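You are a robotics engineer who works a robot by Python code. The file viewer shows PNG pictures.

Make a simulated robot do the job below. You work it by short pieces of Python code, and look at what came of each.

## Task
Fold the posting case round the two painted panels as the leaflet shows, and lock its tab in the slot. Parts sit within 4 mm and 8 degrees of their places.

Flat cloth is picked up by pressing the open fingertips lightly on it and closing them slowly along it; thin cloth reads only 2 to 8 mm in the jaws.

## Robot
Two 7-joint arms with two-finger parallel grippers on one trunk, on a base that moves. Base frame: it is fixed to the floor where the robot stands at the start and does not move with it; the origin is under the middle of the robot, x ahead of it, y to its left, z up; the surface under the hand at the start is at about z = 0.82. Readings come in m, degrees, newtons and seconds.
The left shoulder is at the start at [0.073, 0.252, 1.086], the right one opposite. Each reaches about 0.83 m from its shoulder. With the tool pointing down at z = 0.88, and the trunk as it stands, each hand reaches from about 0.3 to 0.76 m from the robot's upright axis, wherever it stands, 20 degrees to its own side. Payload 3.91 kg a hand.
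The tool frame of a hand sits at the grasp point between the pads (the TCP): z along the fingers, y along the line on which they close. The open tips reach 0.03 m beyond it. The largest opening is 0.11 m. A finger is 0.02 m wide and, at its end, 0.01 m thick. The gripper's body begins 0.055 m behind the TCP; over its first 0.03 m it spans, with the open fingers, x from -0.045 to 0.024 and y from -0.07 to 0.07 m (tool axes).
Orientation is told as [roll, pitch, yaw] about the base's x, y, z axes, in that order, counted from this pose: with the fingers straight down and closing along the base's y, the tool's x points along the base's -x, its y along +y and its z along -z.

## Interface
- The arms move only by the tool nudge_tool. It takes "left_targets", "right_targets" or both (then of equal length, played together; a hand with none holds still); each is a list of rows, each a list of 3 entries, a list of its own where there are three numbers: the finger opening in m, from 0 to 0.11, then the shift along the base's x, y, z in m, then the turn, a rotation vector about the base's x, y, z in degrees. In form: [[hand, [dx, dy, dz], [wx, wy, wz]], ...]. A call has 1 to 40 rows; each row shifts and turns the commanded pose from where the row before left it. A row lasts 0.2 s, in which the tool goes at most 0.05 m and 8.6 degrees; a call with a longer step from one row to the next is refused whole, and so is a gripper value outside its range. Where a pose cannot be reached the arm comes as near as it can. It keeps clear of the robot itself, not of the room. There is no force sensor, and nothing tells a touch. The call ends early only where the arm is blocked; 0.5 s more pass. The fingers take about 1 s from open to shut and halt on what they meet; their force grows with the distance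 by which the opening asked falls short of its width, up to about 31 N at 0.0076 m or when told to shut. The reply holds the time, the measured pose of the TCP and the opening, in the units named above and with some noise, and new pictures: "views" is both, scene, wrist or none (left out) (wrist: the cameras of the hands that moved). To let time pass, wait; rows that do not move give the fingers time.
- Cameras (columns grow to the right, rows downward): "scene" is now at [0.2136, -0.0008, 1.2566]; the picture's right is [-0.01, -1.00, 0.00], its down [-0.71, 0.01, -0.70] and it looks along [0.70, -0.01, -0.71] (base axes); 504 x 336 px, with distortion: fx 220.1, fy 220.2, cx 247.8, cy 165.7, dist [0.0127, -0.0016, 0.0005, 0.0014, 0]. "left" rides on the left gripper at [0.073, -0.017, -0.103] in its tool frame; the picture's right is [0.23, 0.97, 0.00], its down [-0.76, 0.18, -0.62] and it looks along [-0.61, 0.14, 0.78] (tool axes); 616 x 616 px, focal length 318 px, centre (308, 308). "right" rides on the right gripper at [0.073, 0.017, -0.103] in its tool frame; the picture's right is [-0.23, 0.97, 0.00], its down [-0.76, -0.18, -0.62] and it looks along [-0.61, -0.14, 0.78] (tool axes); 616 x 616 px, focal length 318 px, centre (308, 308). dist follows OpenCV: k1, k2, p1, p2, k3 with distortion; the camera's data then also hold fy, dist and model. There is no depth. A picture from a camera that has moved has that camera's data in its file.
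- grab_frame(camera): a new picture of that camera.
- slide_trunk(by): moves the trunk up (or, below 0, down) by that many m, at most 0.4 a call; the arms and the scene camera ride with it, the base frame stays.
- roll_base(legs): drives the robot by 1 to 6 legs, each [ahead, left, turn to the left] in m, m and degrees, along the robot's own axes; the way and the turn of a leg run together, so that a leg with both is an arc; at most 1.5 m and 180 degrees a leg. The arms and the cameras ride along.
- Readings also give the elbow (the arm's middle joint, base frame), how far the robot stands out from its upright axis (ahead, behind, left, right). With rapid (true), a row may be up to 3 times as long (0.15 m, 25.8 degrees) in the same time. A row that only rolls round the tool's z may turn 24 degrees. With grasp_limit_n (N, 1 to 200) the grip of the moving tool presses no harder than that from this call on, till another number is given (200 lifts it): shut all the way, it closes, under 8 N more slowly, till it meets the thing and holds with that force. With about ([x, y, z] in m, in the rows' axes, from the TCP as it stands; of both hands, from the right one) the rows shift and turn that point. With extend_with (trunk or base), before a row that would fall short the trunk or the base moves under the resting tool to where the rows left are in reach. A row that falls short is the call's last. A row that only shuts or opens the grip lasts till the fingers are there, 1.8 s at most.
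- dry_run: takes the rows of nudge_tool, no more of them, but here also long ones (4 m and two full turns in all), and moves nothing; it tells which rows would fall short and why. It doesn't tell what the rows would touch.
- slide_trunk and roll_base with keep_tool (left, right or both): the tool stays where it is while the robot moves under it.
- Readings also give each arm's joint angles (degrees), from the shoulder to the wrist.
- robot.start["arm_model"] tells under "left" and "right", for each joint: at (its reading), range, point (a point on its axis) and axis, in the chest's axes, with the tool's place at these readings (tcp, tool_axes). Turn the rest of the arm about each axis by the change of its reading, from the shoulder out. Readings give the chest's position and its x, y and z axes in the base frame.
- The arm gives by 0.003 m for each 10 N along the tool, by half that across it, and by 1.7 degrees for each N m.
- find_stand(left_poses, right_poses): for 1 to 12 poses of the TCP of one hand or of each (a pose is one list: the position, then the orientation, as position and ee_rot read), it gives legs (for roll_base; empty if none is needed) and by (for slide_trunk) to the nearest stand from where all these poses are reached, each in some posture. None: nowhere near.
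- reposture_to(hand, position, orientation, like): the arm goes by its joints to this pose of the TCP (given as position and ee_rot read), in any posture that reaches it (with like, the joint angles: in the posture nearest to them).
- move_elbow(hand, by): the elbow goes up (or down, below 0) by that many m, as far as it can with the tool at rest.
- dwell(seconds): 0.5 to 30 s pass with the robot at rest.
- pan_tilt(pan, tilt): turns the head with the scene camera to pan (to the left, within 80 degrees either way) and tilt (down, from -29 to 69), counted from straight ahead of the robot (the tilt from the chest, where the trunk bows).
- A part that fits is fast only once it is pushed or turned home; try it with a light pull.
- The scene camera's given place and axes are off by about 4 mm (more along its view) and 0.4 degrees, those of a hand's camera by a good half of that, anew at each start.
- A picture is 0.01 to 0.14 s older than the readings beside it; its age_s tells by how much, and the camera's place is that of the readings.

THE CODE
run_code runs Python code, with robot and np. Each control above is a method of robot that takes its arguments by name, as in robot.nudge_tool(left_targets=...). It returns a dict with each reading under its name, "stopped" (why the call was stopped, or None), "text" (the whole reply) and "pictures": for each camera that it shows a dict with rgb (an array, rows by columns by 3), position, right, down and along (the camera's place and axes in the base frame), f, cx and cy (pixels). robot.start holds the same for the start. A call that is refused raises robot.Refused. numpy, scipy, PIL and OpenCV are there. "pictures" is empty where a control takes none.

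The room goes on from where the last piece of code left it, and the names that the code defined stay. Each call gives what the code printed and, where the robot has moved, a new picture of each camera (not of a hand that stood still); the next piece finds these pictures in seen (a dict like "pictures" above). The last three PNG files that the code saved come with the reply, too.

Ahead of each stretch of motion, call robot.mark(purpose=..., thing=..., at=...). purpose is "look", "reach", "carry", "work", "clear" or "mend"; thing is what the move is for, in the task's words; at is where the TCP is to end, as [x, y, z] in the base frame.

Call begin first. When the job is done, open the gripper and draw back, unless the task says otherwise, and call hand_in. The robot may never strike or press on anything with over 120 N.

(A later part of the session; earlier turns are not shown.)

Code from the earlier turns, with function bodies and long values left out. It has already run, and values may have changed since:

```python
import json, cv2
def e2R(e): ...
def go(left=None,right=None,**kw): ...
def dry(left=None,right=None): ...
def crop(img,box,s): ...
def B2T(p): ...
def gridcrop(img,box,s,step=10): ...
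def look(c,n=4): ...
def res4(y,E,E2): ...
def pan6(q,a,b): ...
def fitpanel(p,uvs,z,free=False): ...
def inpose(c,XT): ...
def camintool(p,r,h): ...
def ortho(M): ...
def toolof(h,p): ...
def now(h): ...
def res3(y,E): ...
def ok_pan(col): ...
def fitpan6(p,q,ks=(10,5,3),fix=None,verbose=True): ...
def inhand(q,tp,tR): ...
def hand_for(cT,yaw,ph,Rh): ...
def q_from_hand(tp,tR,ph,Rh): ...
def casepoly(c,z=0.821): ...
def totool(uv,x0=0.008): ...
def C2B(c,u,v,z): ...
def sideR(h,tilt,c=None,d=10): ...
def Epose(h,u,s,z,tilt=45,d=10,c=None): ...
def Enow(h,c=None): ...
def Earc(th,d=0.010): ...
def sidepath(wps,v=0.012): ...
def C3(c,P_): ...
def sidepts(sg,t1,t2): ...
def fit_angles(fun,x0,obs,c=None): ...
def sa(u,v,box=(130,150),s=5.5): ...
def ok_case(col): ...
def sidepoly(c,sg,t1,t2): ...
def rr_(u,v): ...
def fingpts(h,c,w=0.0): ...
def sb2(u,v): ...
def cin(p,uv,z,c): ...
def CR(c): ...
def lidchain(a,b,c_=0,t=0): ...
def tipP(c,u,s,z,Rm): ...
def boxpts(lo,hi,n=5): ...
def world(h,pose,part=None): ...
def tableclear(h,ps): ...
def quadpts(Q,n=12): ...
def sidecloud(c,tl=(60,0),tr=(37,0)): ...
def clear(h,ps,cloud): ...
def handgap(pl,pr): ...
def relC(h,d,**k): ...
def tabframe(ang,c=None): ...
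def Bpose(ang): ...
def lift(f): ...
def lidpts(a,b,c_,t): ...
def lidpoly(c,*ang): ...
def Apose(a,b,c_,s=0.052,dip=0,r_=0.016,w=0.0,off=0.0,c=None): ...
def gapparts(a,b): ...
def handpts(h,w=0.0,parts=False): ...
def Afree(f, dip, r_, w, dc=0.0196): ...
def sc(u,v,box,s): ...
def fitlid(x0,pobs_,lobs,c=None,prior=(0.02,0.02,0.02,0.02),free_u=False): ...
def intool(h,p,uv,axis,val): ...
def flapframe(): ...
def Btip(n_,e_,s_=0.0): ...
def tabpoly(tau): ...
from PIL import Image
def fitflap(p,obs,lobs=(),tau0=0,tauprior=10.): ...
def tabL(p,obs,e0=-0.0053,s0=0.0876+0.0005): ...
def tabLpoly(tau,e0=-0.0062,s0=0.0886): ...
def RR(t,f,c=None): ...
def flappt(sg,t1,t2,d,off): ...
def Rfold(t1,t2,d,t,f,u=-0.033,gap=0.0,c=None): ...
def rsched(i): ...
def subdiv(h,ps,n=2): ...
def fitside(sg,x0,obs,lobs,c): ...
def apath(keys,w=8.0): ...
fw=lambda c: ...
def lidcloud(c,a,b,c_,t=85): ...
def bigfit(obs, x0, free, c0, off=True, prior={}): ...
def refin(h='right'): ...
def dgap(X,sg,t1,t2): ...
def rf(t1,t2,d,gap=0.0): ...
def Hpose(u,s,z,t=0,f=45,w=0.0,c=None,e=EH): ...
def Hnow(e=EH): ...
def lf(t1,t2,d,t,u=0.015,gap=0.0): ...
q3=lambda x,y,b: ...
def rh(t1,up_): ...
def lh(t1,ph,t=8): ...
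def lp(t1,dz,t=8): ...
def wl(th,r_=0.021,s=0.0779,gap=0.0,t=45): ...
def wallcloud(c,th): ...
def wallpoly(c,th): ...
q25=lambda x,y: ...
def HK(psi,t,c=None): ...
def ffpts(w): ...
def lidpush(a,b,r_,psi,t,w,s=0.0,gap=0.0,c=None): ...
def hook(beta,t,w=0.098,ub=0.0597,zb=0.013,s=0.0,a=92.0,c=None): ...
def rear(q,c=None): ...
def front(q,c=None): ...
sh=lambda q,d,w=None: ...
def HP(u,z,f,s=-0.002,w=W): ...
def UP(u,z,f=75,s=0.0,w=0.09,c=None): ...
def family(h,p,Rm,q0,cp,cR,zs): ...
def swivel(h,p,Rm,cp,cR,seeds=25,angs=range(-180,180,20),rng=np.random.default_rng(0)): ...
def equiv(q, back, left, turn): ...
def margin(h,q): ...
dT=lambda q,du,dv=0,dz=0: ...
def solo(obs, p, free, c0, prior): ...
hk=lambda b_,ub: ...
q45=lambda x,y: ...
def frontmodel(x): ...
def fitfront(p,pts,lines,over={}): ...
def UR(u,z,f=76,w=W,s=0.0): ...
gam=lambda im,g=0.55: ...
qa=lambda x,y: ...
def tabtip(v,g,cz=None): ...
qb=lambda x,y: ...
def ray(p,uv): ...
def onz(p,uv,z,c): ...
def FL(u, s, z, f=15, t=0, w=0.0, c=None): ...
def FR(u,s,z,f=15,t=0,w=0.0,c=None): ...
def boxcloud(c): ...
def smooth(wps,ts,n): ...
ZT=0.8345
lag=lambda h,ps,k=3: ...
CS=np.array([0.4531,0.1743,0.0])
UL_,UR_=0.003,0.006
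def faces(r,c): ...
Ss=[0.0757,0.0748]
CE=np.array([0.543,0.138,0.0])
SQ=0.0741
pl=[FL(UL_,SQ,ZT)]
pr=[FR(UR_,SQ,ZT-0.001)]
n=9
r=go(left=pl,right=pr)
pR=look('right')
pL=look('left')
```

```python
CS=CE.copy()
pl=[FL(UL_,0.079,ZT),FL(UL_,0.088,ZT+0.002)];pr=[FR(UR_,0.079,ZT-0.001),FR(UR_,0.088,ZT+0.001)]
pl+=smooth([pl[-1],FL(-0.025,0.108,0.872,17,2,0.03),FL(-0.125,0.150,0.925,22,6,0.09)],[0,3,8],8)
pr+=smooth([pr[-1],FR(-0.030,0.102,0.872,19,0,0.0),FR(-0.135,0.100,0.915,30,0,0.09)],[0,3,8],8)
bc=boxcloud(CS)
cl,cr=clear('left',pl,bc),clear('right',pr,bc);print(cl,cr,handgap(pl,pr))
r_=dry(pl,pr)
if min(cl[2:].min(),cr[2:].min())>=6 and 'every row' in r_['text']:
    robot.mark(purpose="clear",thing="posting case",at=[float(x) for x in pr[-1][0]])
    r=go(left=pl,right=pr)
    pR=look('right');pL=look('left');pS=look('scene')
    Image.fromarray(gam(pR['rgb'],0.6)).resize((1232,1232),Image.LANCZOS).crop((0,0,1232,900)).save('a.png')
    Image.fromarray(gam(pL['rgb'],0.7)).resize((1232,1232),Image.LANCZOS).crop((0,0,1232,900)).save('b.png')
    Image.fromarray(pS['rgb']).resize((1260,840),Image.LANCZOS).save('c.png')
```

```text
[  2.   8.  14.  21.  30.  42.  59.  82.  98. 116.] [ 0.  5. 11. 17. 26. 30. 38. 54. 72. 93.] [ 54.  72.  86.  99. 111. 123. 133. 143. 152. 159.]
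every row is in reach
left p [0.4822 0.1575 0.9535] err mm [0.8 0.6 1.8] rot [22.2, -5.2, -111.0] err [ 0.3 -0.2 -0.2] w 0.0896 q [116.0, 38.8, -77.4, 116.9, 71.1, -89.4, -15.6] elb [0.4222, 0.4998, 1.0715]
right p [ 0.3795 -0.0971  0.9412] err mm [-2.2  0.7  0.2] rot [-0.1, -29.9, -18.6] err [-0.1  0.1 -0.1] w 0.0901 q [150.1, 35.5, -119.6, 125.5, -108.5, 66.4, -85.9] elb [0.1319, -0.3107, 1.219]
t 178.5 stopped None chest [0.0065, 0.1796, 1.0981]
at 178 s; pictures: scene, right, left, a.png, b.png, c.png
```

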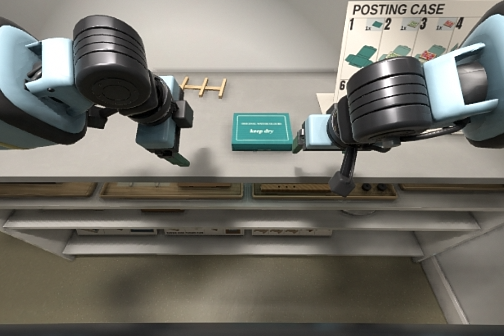

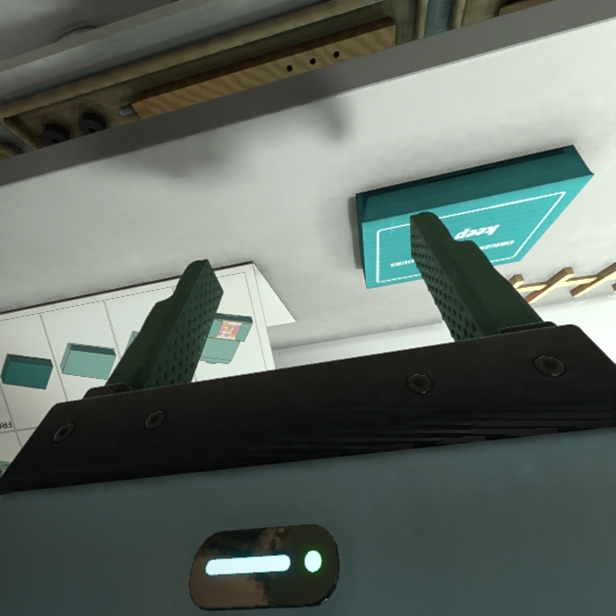

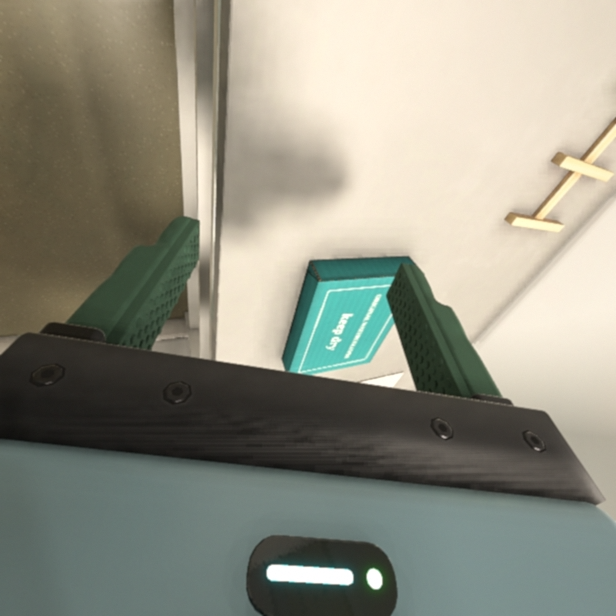

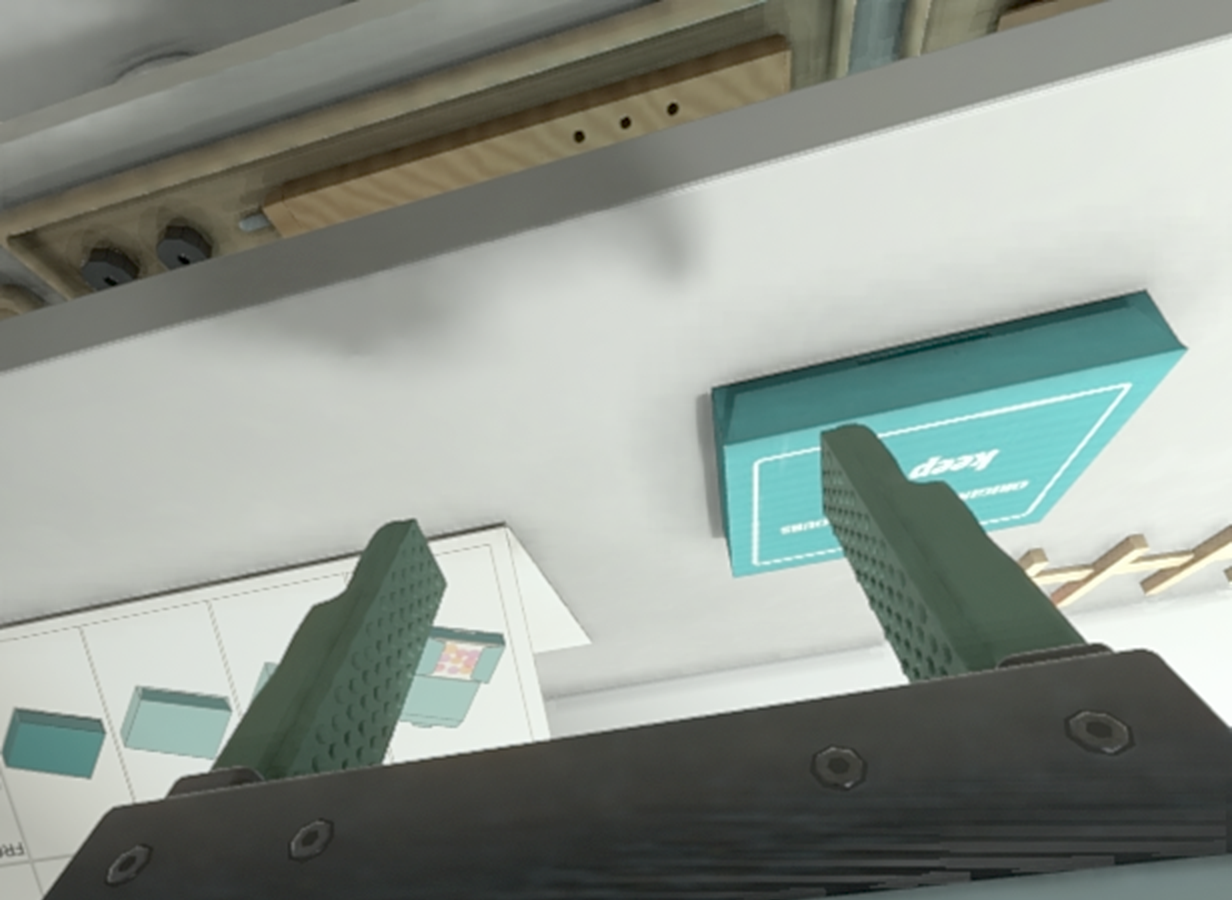

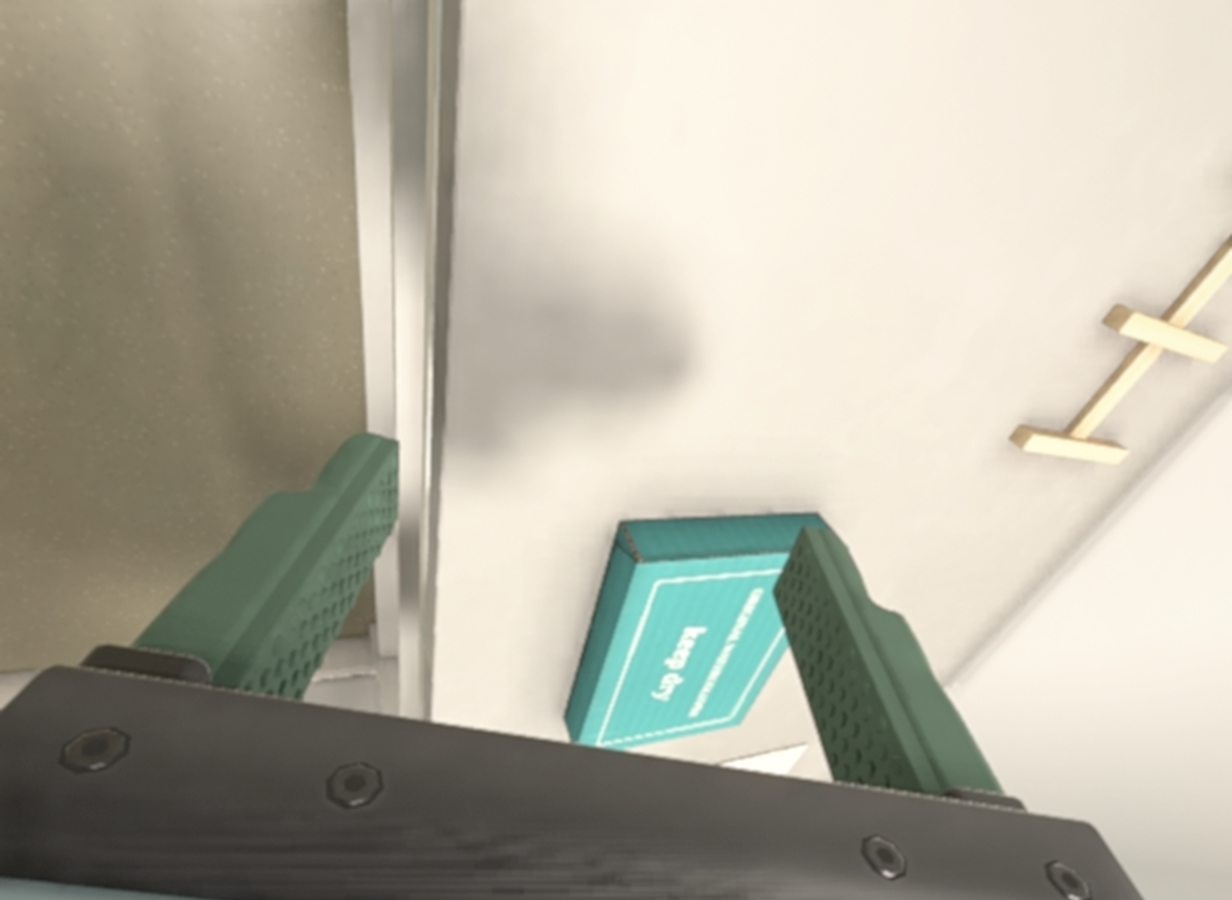

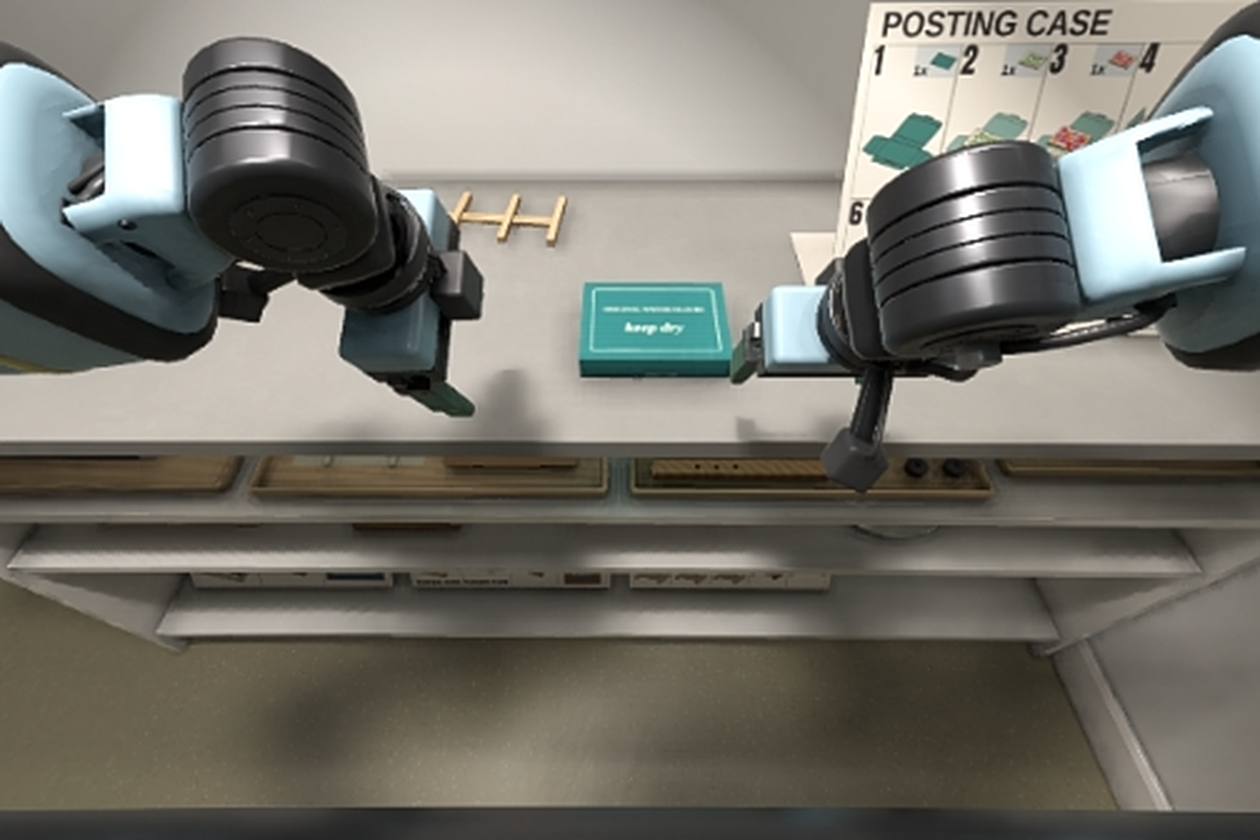

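```python
p0R,p0L=pR,pL
robot.dwell(seconds=5)
pR=look('right');pL=look('left')
box=(345,130,605,300)
a=crop(gam(p0R['rgb'],0.55),box,5);b=crop(gam(pR['rgb'],0.55),box,5)
a=a if isinstance(a,Image.Image) else Image.fromarray(np.array(a));b=b if isinstance(b,Image.Image) else Image.fromarray(np.array(b))
im=Image.new('RGB',(a.width,a.height*2));im.paste(a.rotate(180),(0,0));im.paste(b.rotate(180),(0,a.height));im.save('a.png')
for n,(x,y),bx in(('right',(p0R,pR),box),('left',(p0L,pL),(275,245,420,380))):
    g=[cv2.cvtColor(np.ascontiguousarray(q['rgb'][bx[1]:bx[3],bx[0]:bx[2]]).astype(np.uint8),cv2.COLOR_RGB2GRAY) for q in(x,y)]
    fl=cv2.calcOpticalFlowFarneback(g[0],g[1],None,0.5,2,15,3,5,1.1,0)
    e=np.hypot(cv2.Sobel(g[0],cv2.CV_32F,1,0),cv2.Sobel(g[0],cv2.CV_32F,0,1))>40
    print(n,'shift px at edges: median %.2f, 99%% %.2f'%(np.median(np.linalg.norm(fl,axis=2)[e]),np.percentile(np.linalg.norm(fl,axis=2)[e],99)))
gridcrop(gam(pL['rgb'],0.7),(270,245,420,385),7).save('b.png')
```

```text
right shift px at edges: median 0.25, 99% 1.30
left shift px at edges: median 0.07, 99% 1.14
at 183 s; pictures: scene, a.png, b.png
```

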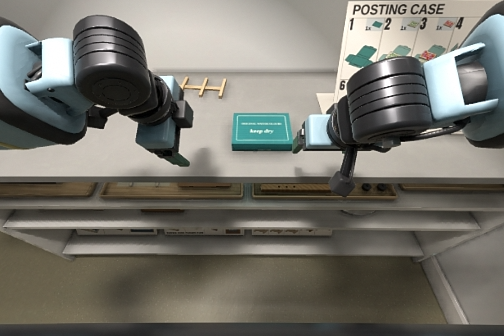

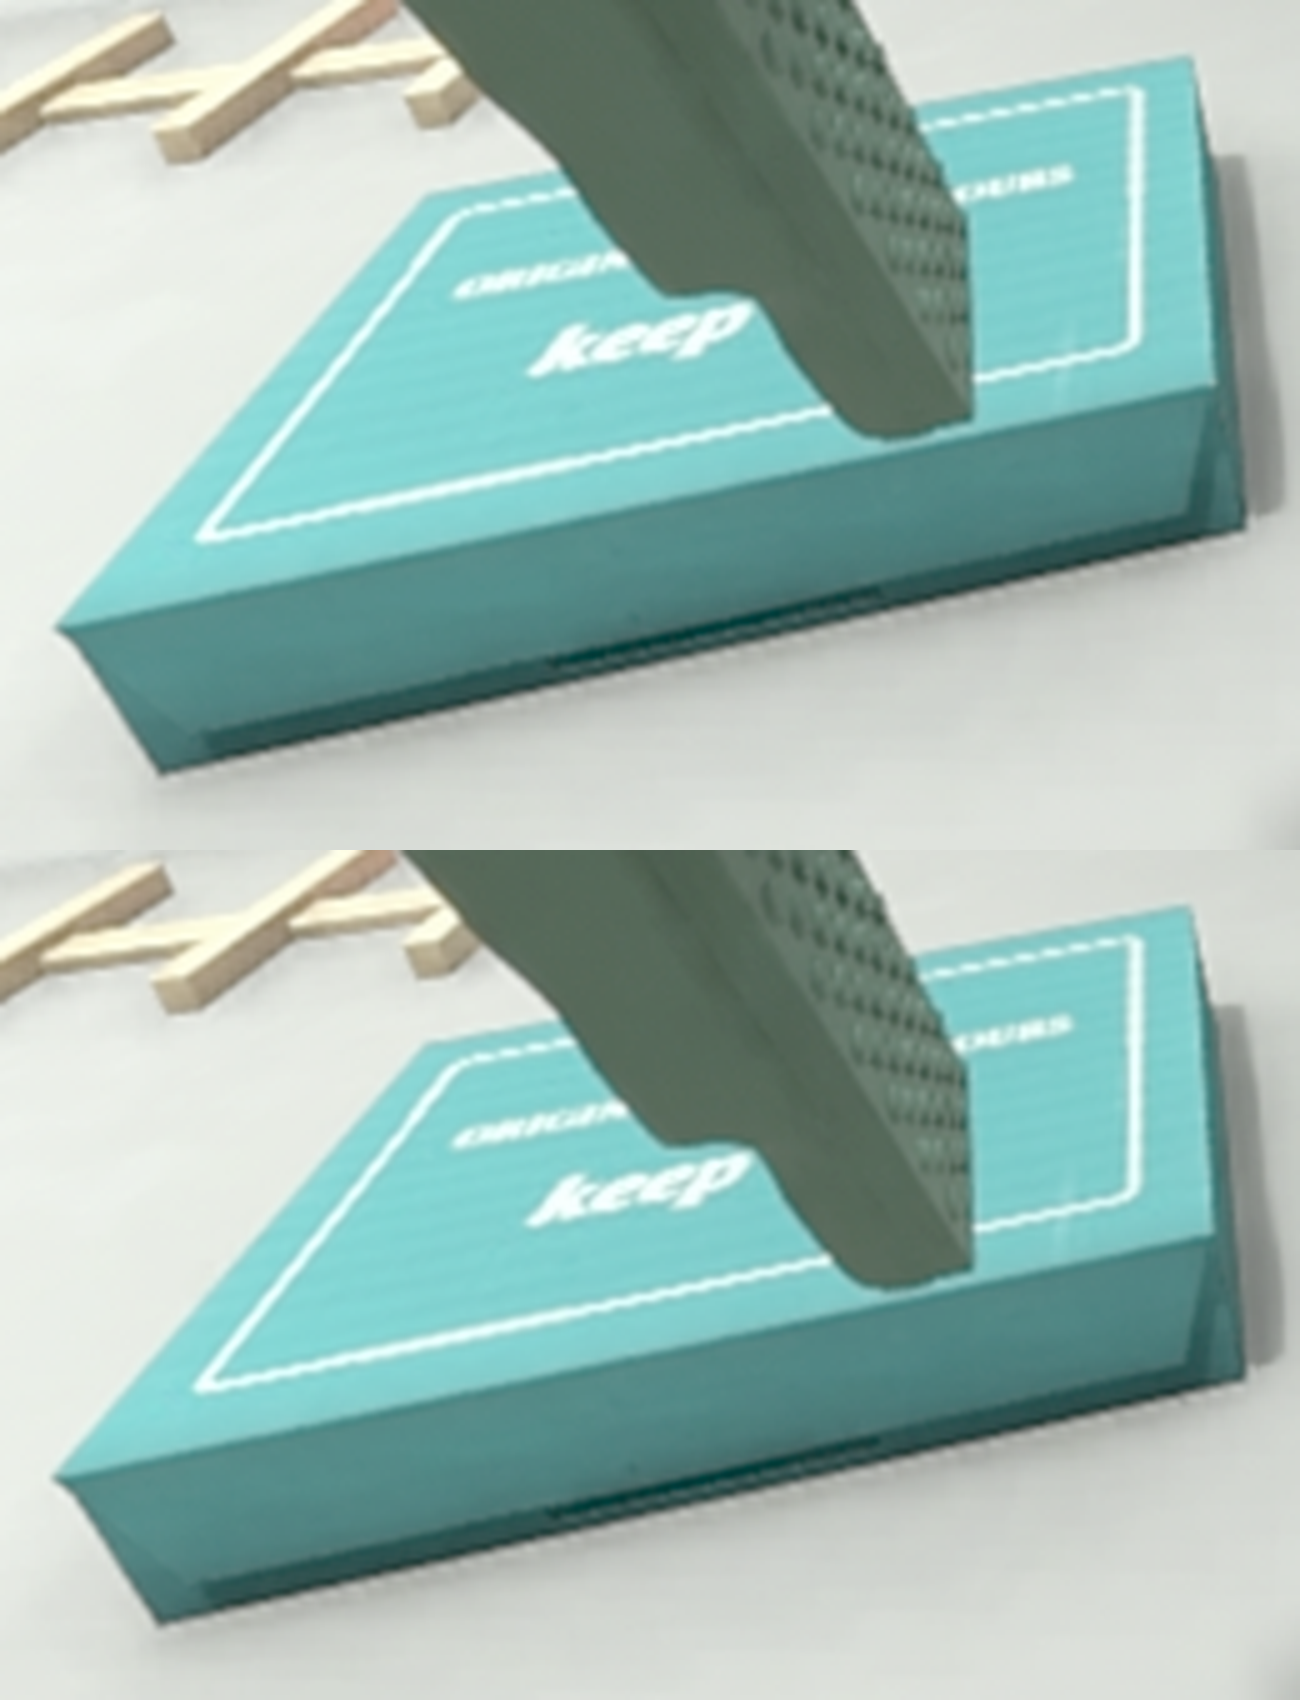

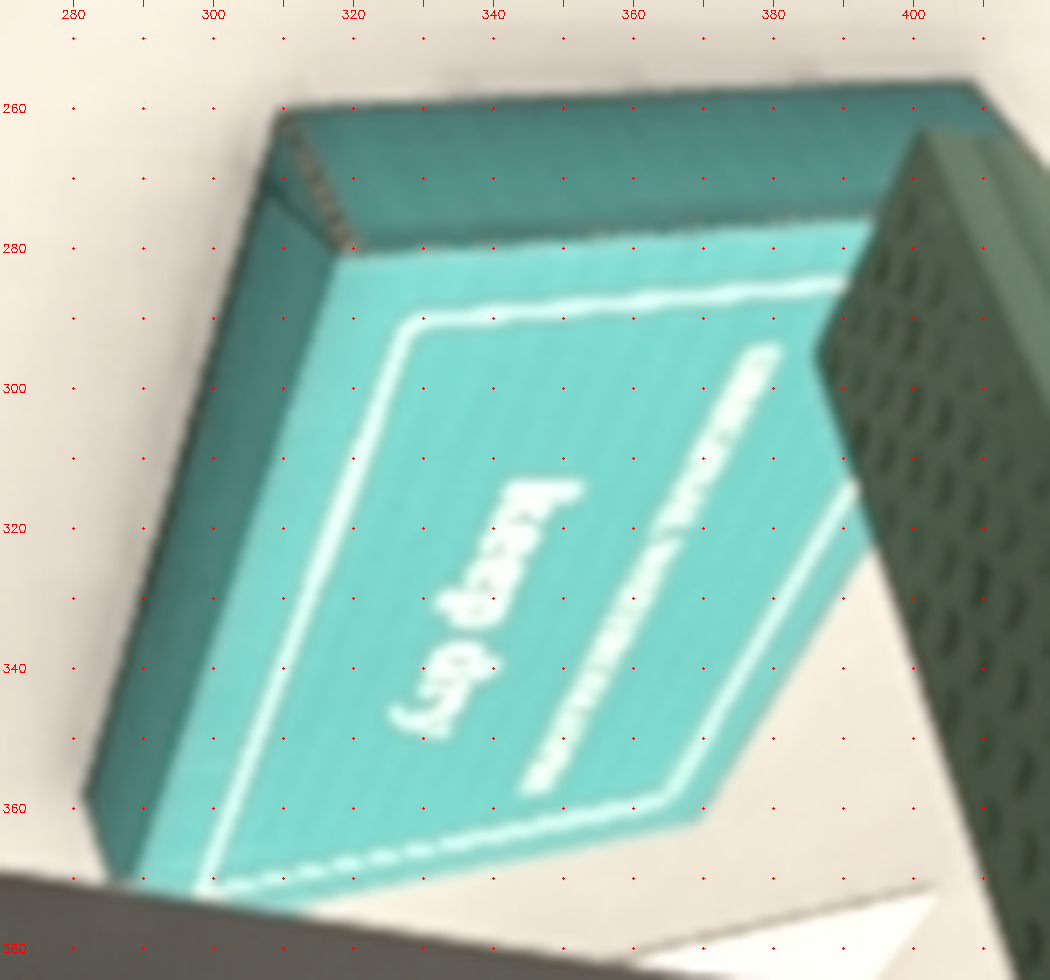

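Request:
hand_in()

```text
Handed in.
```

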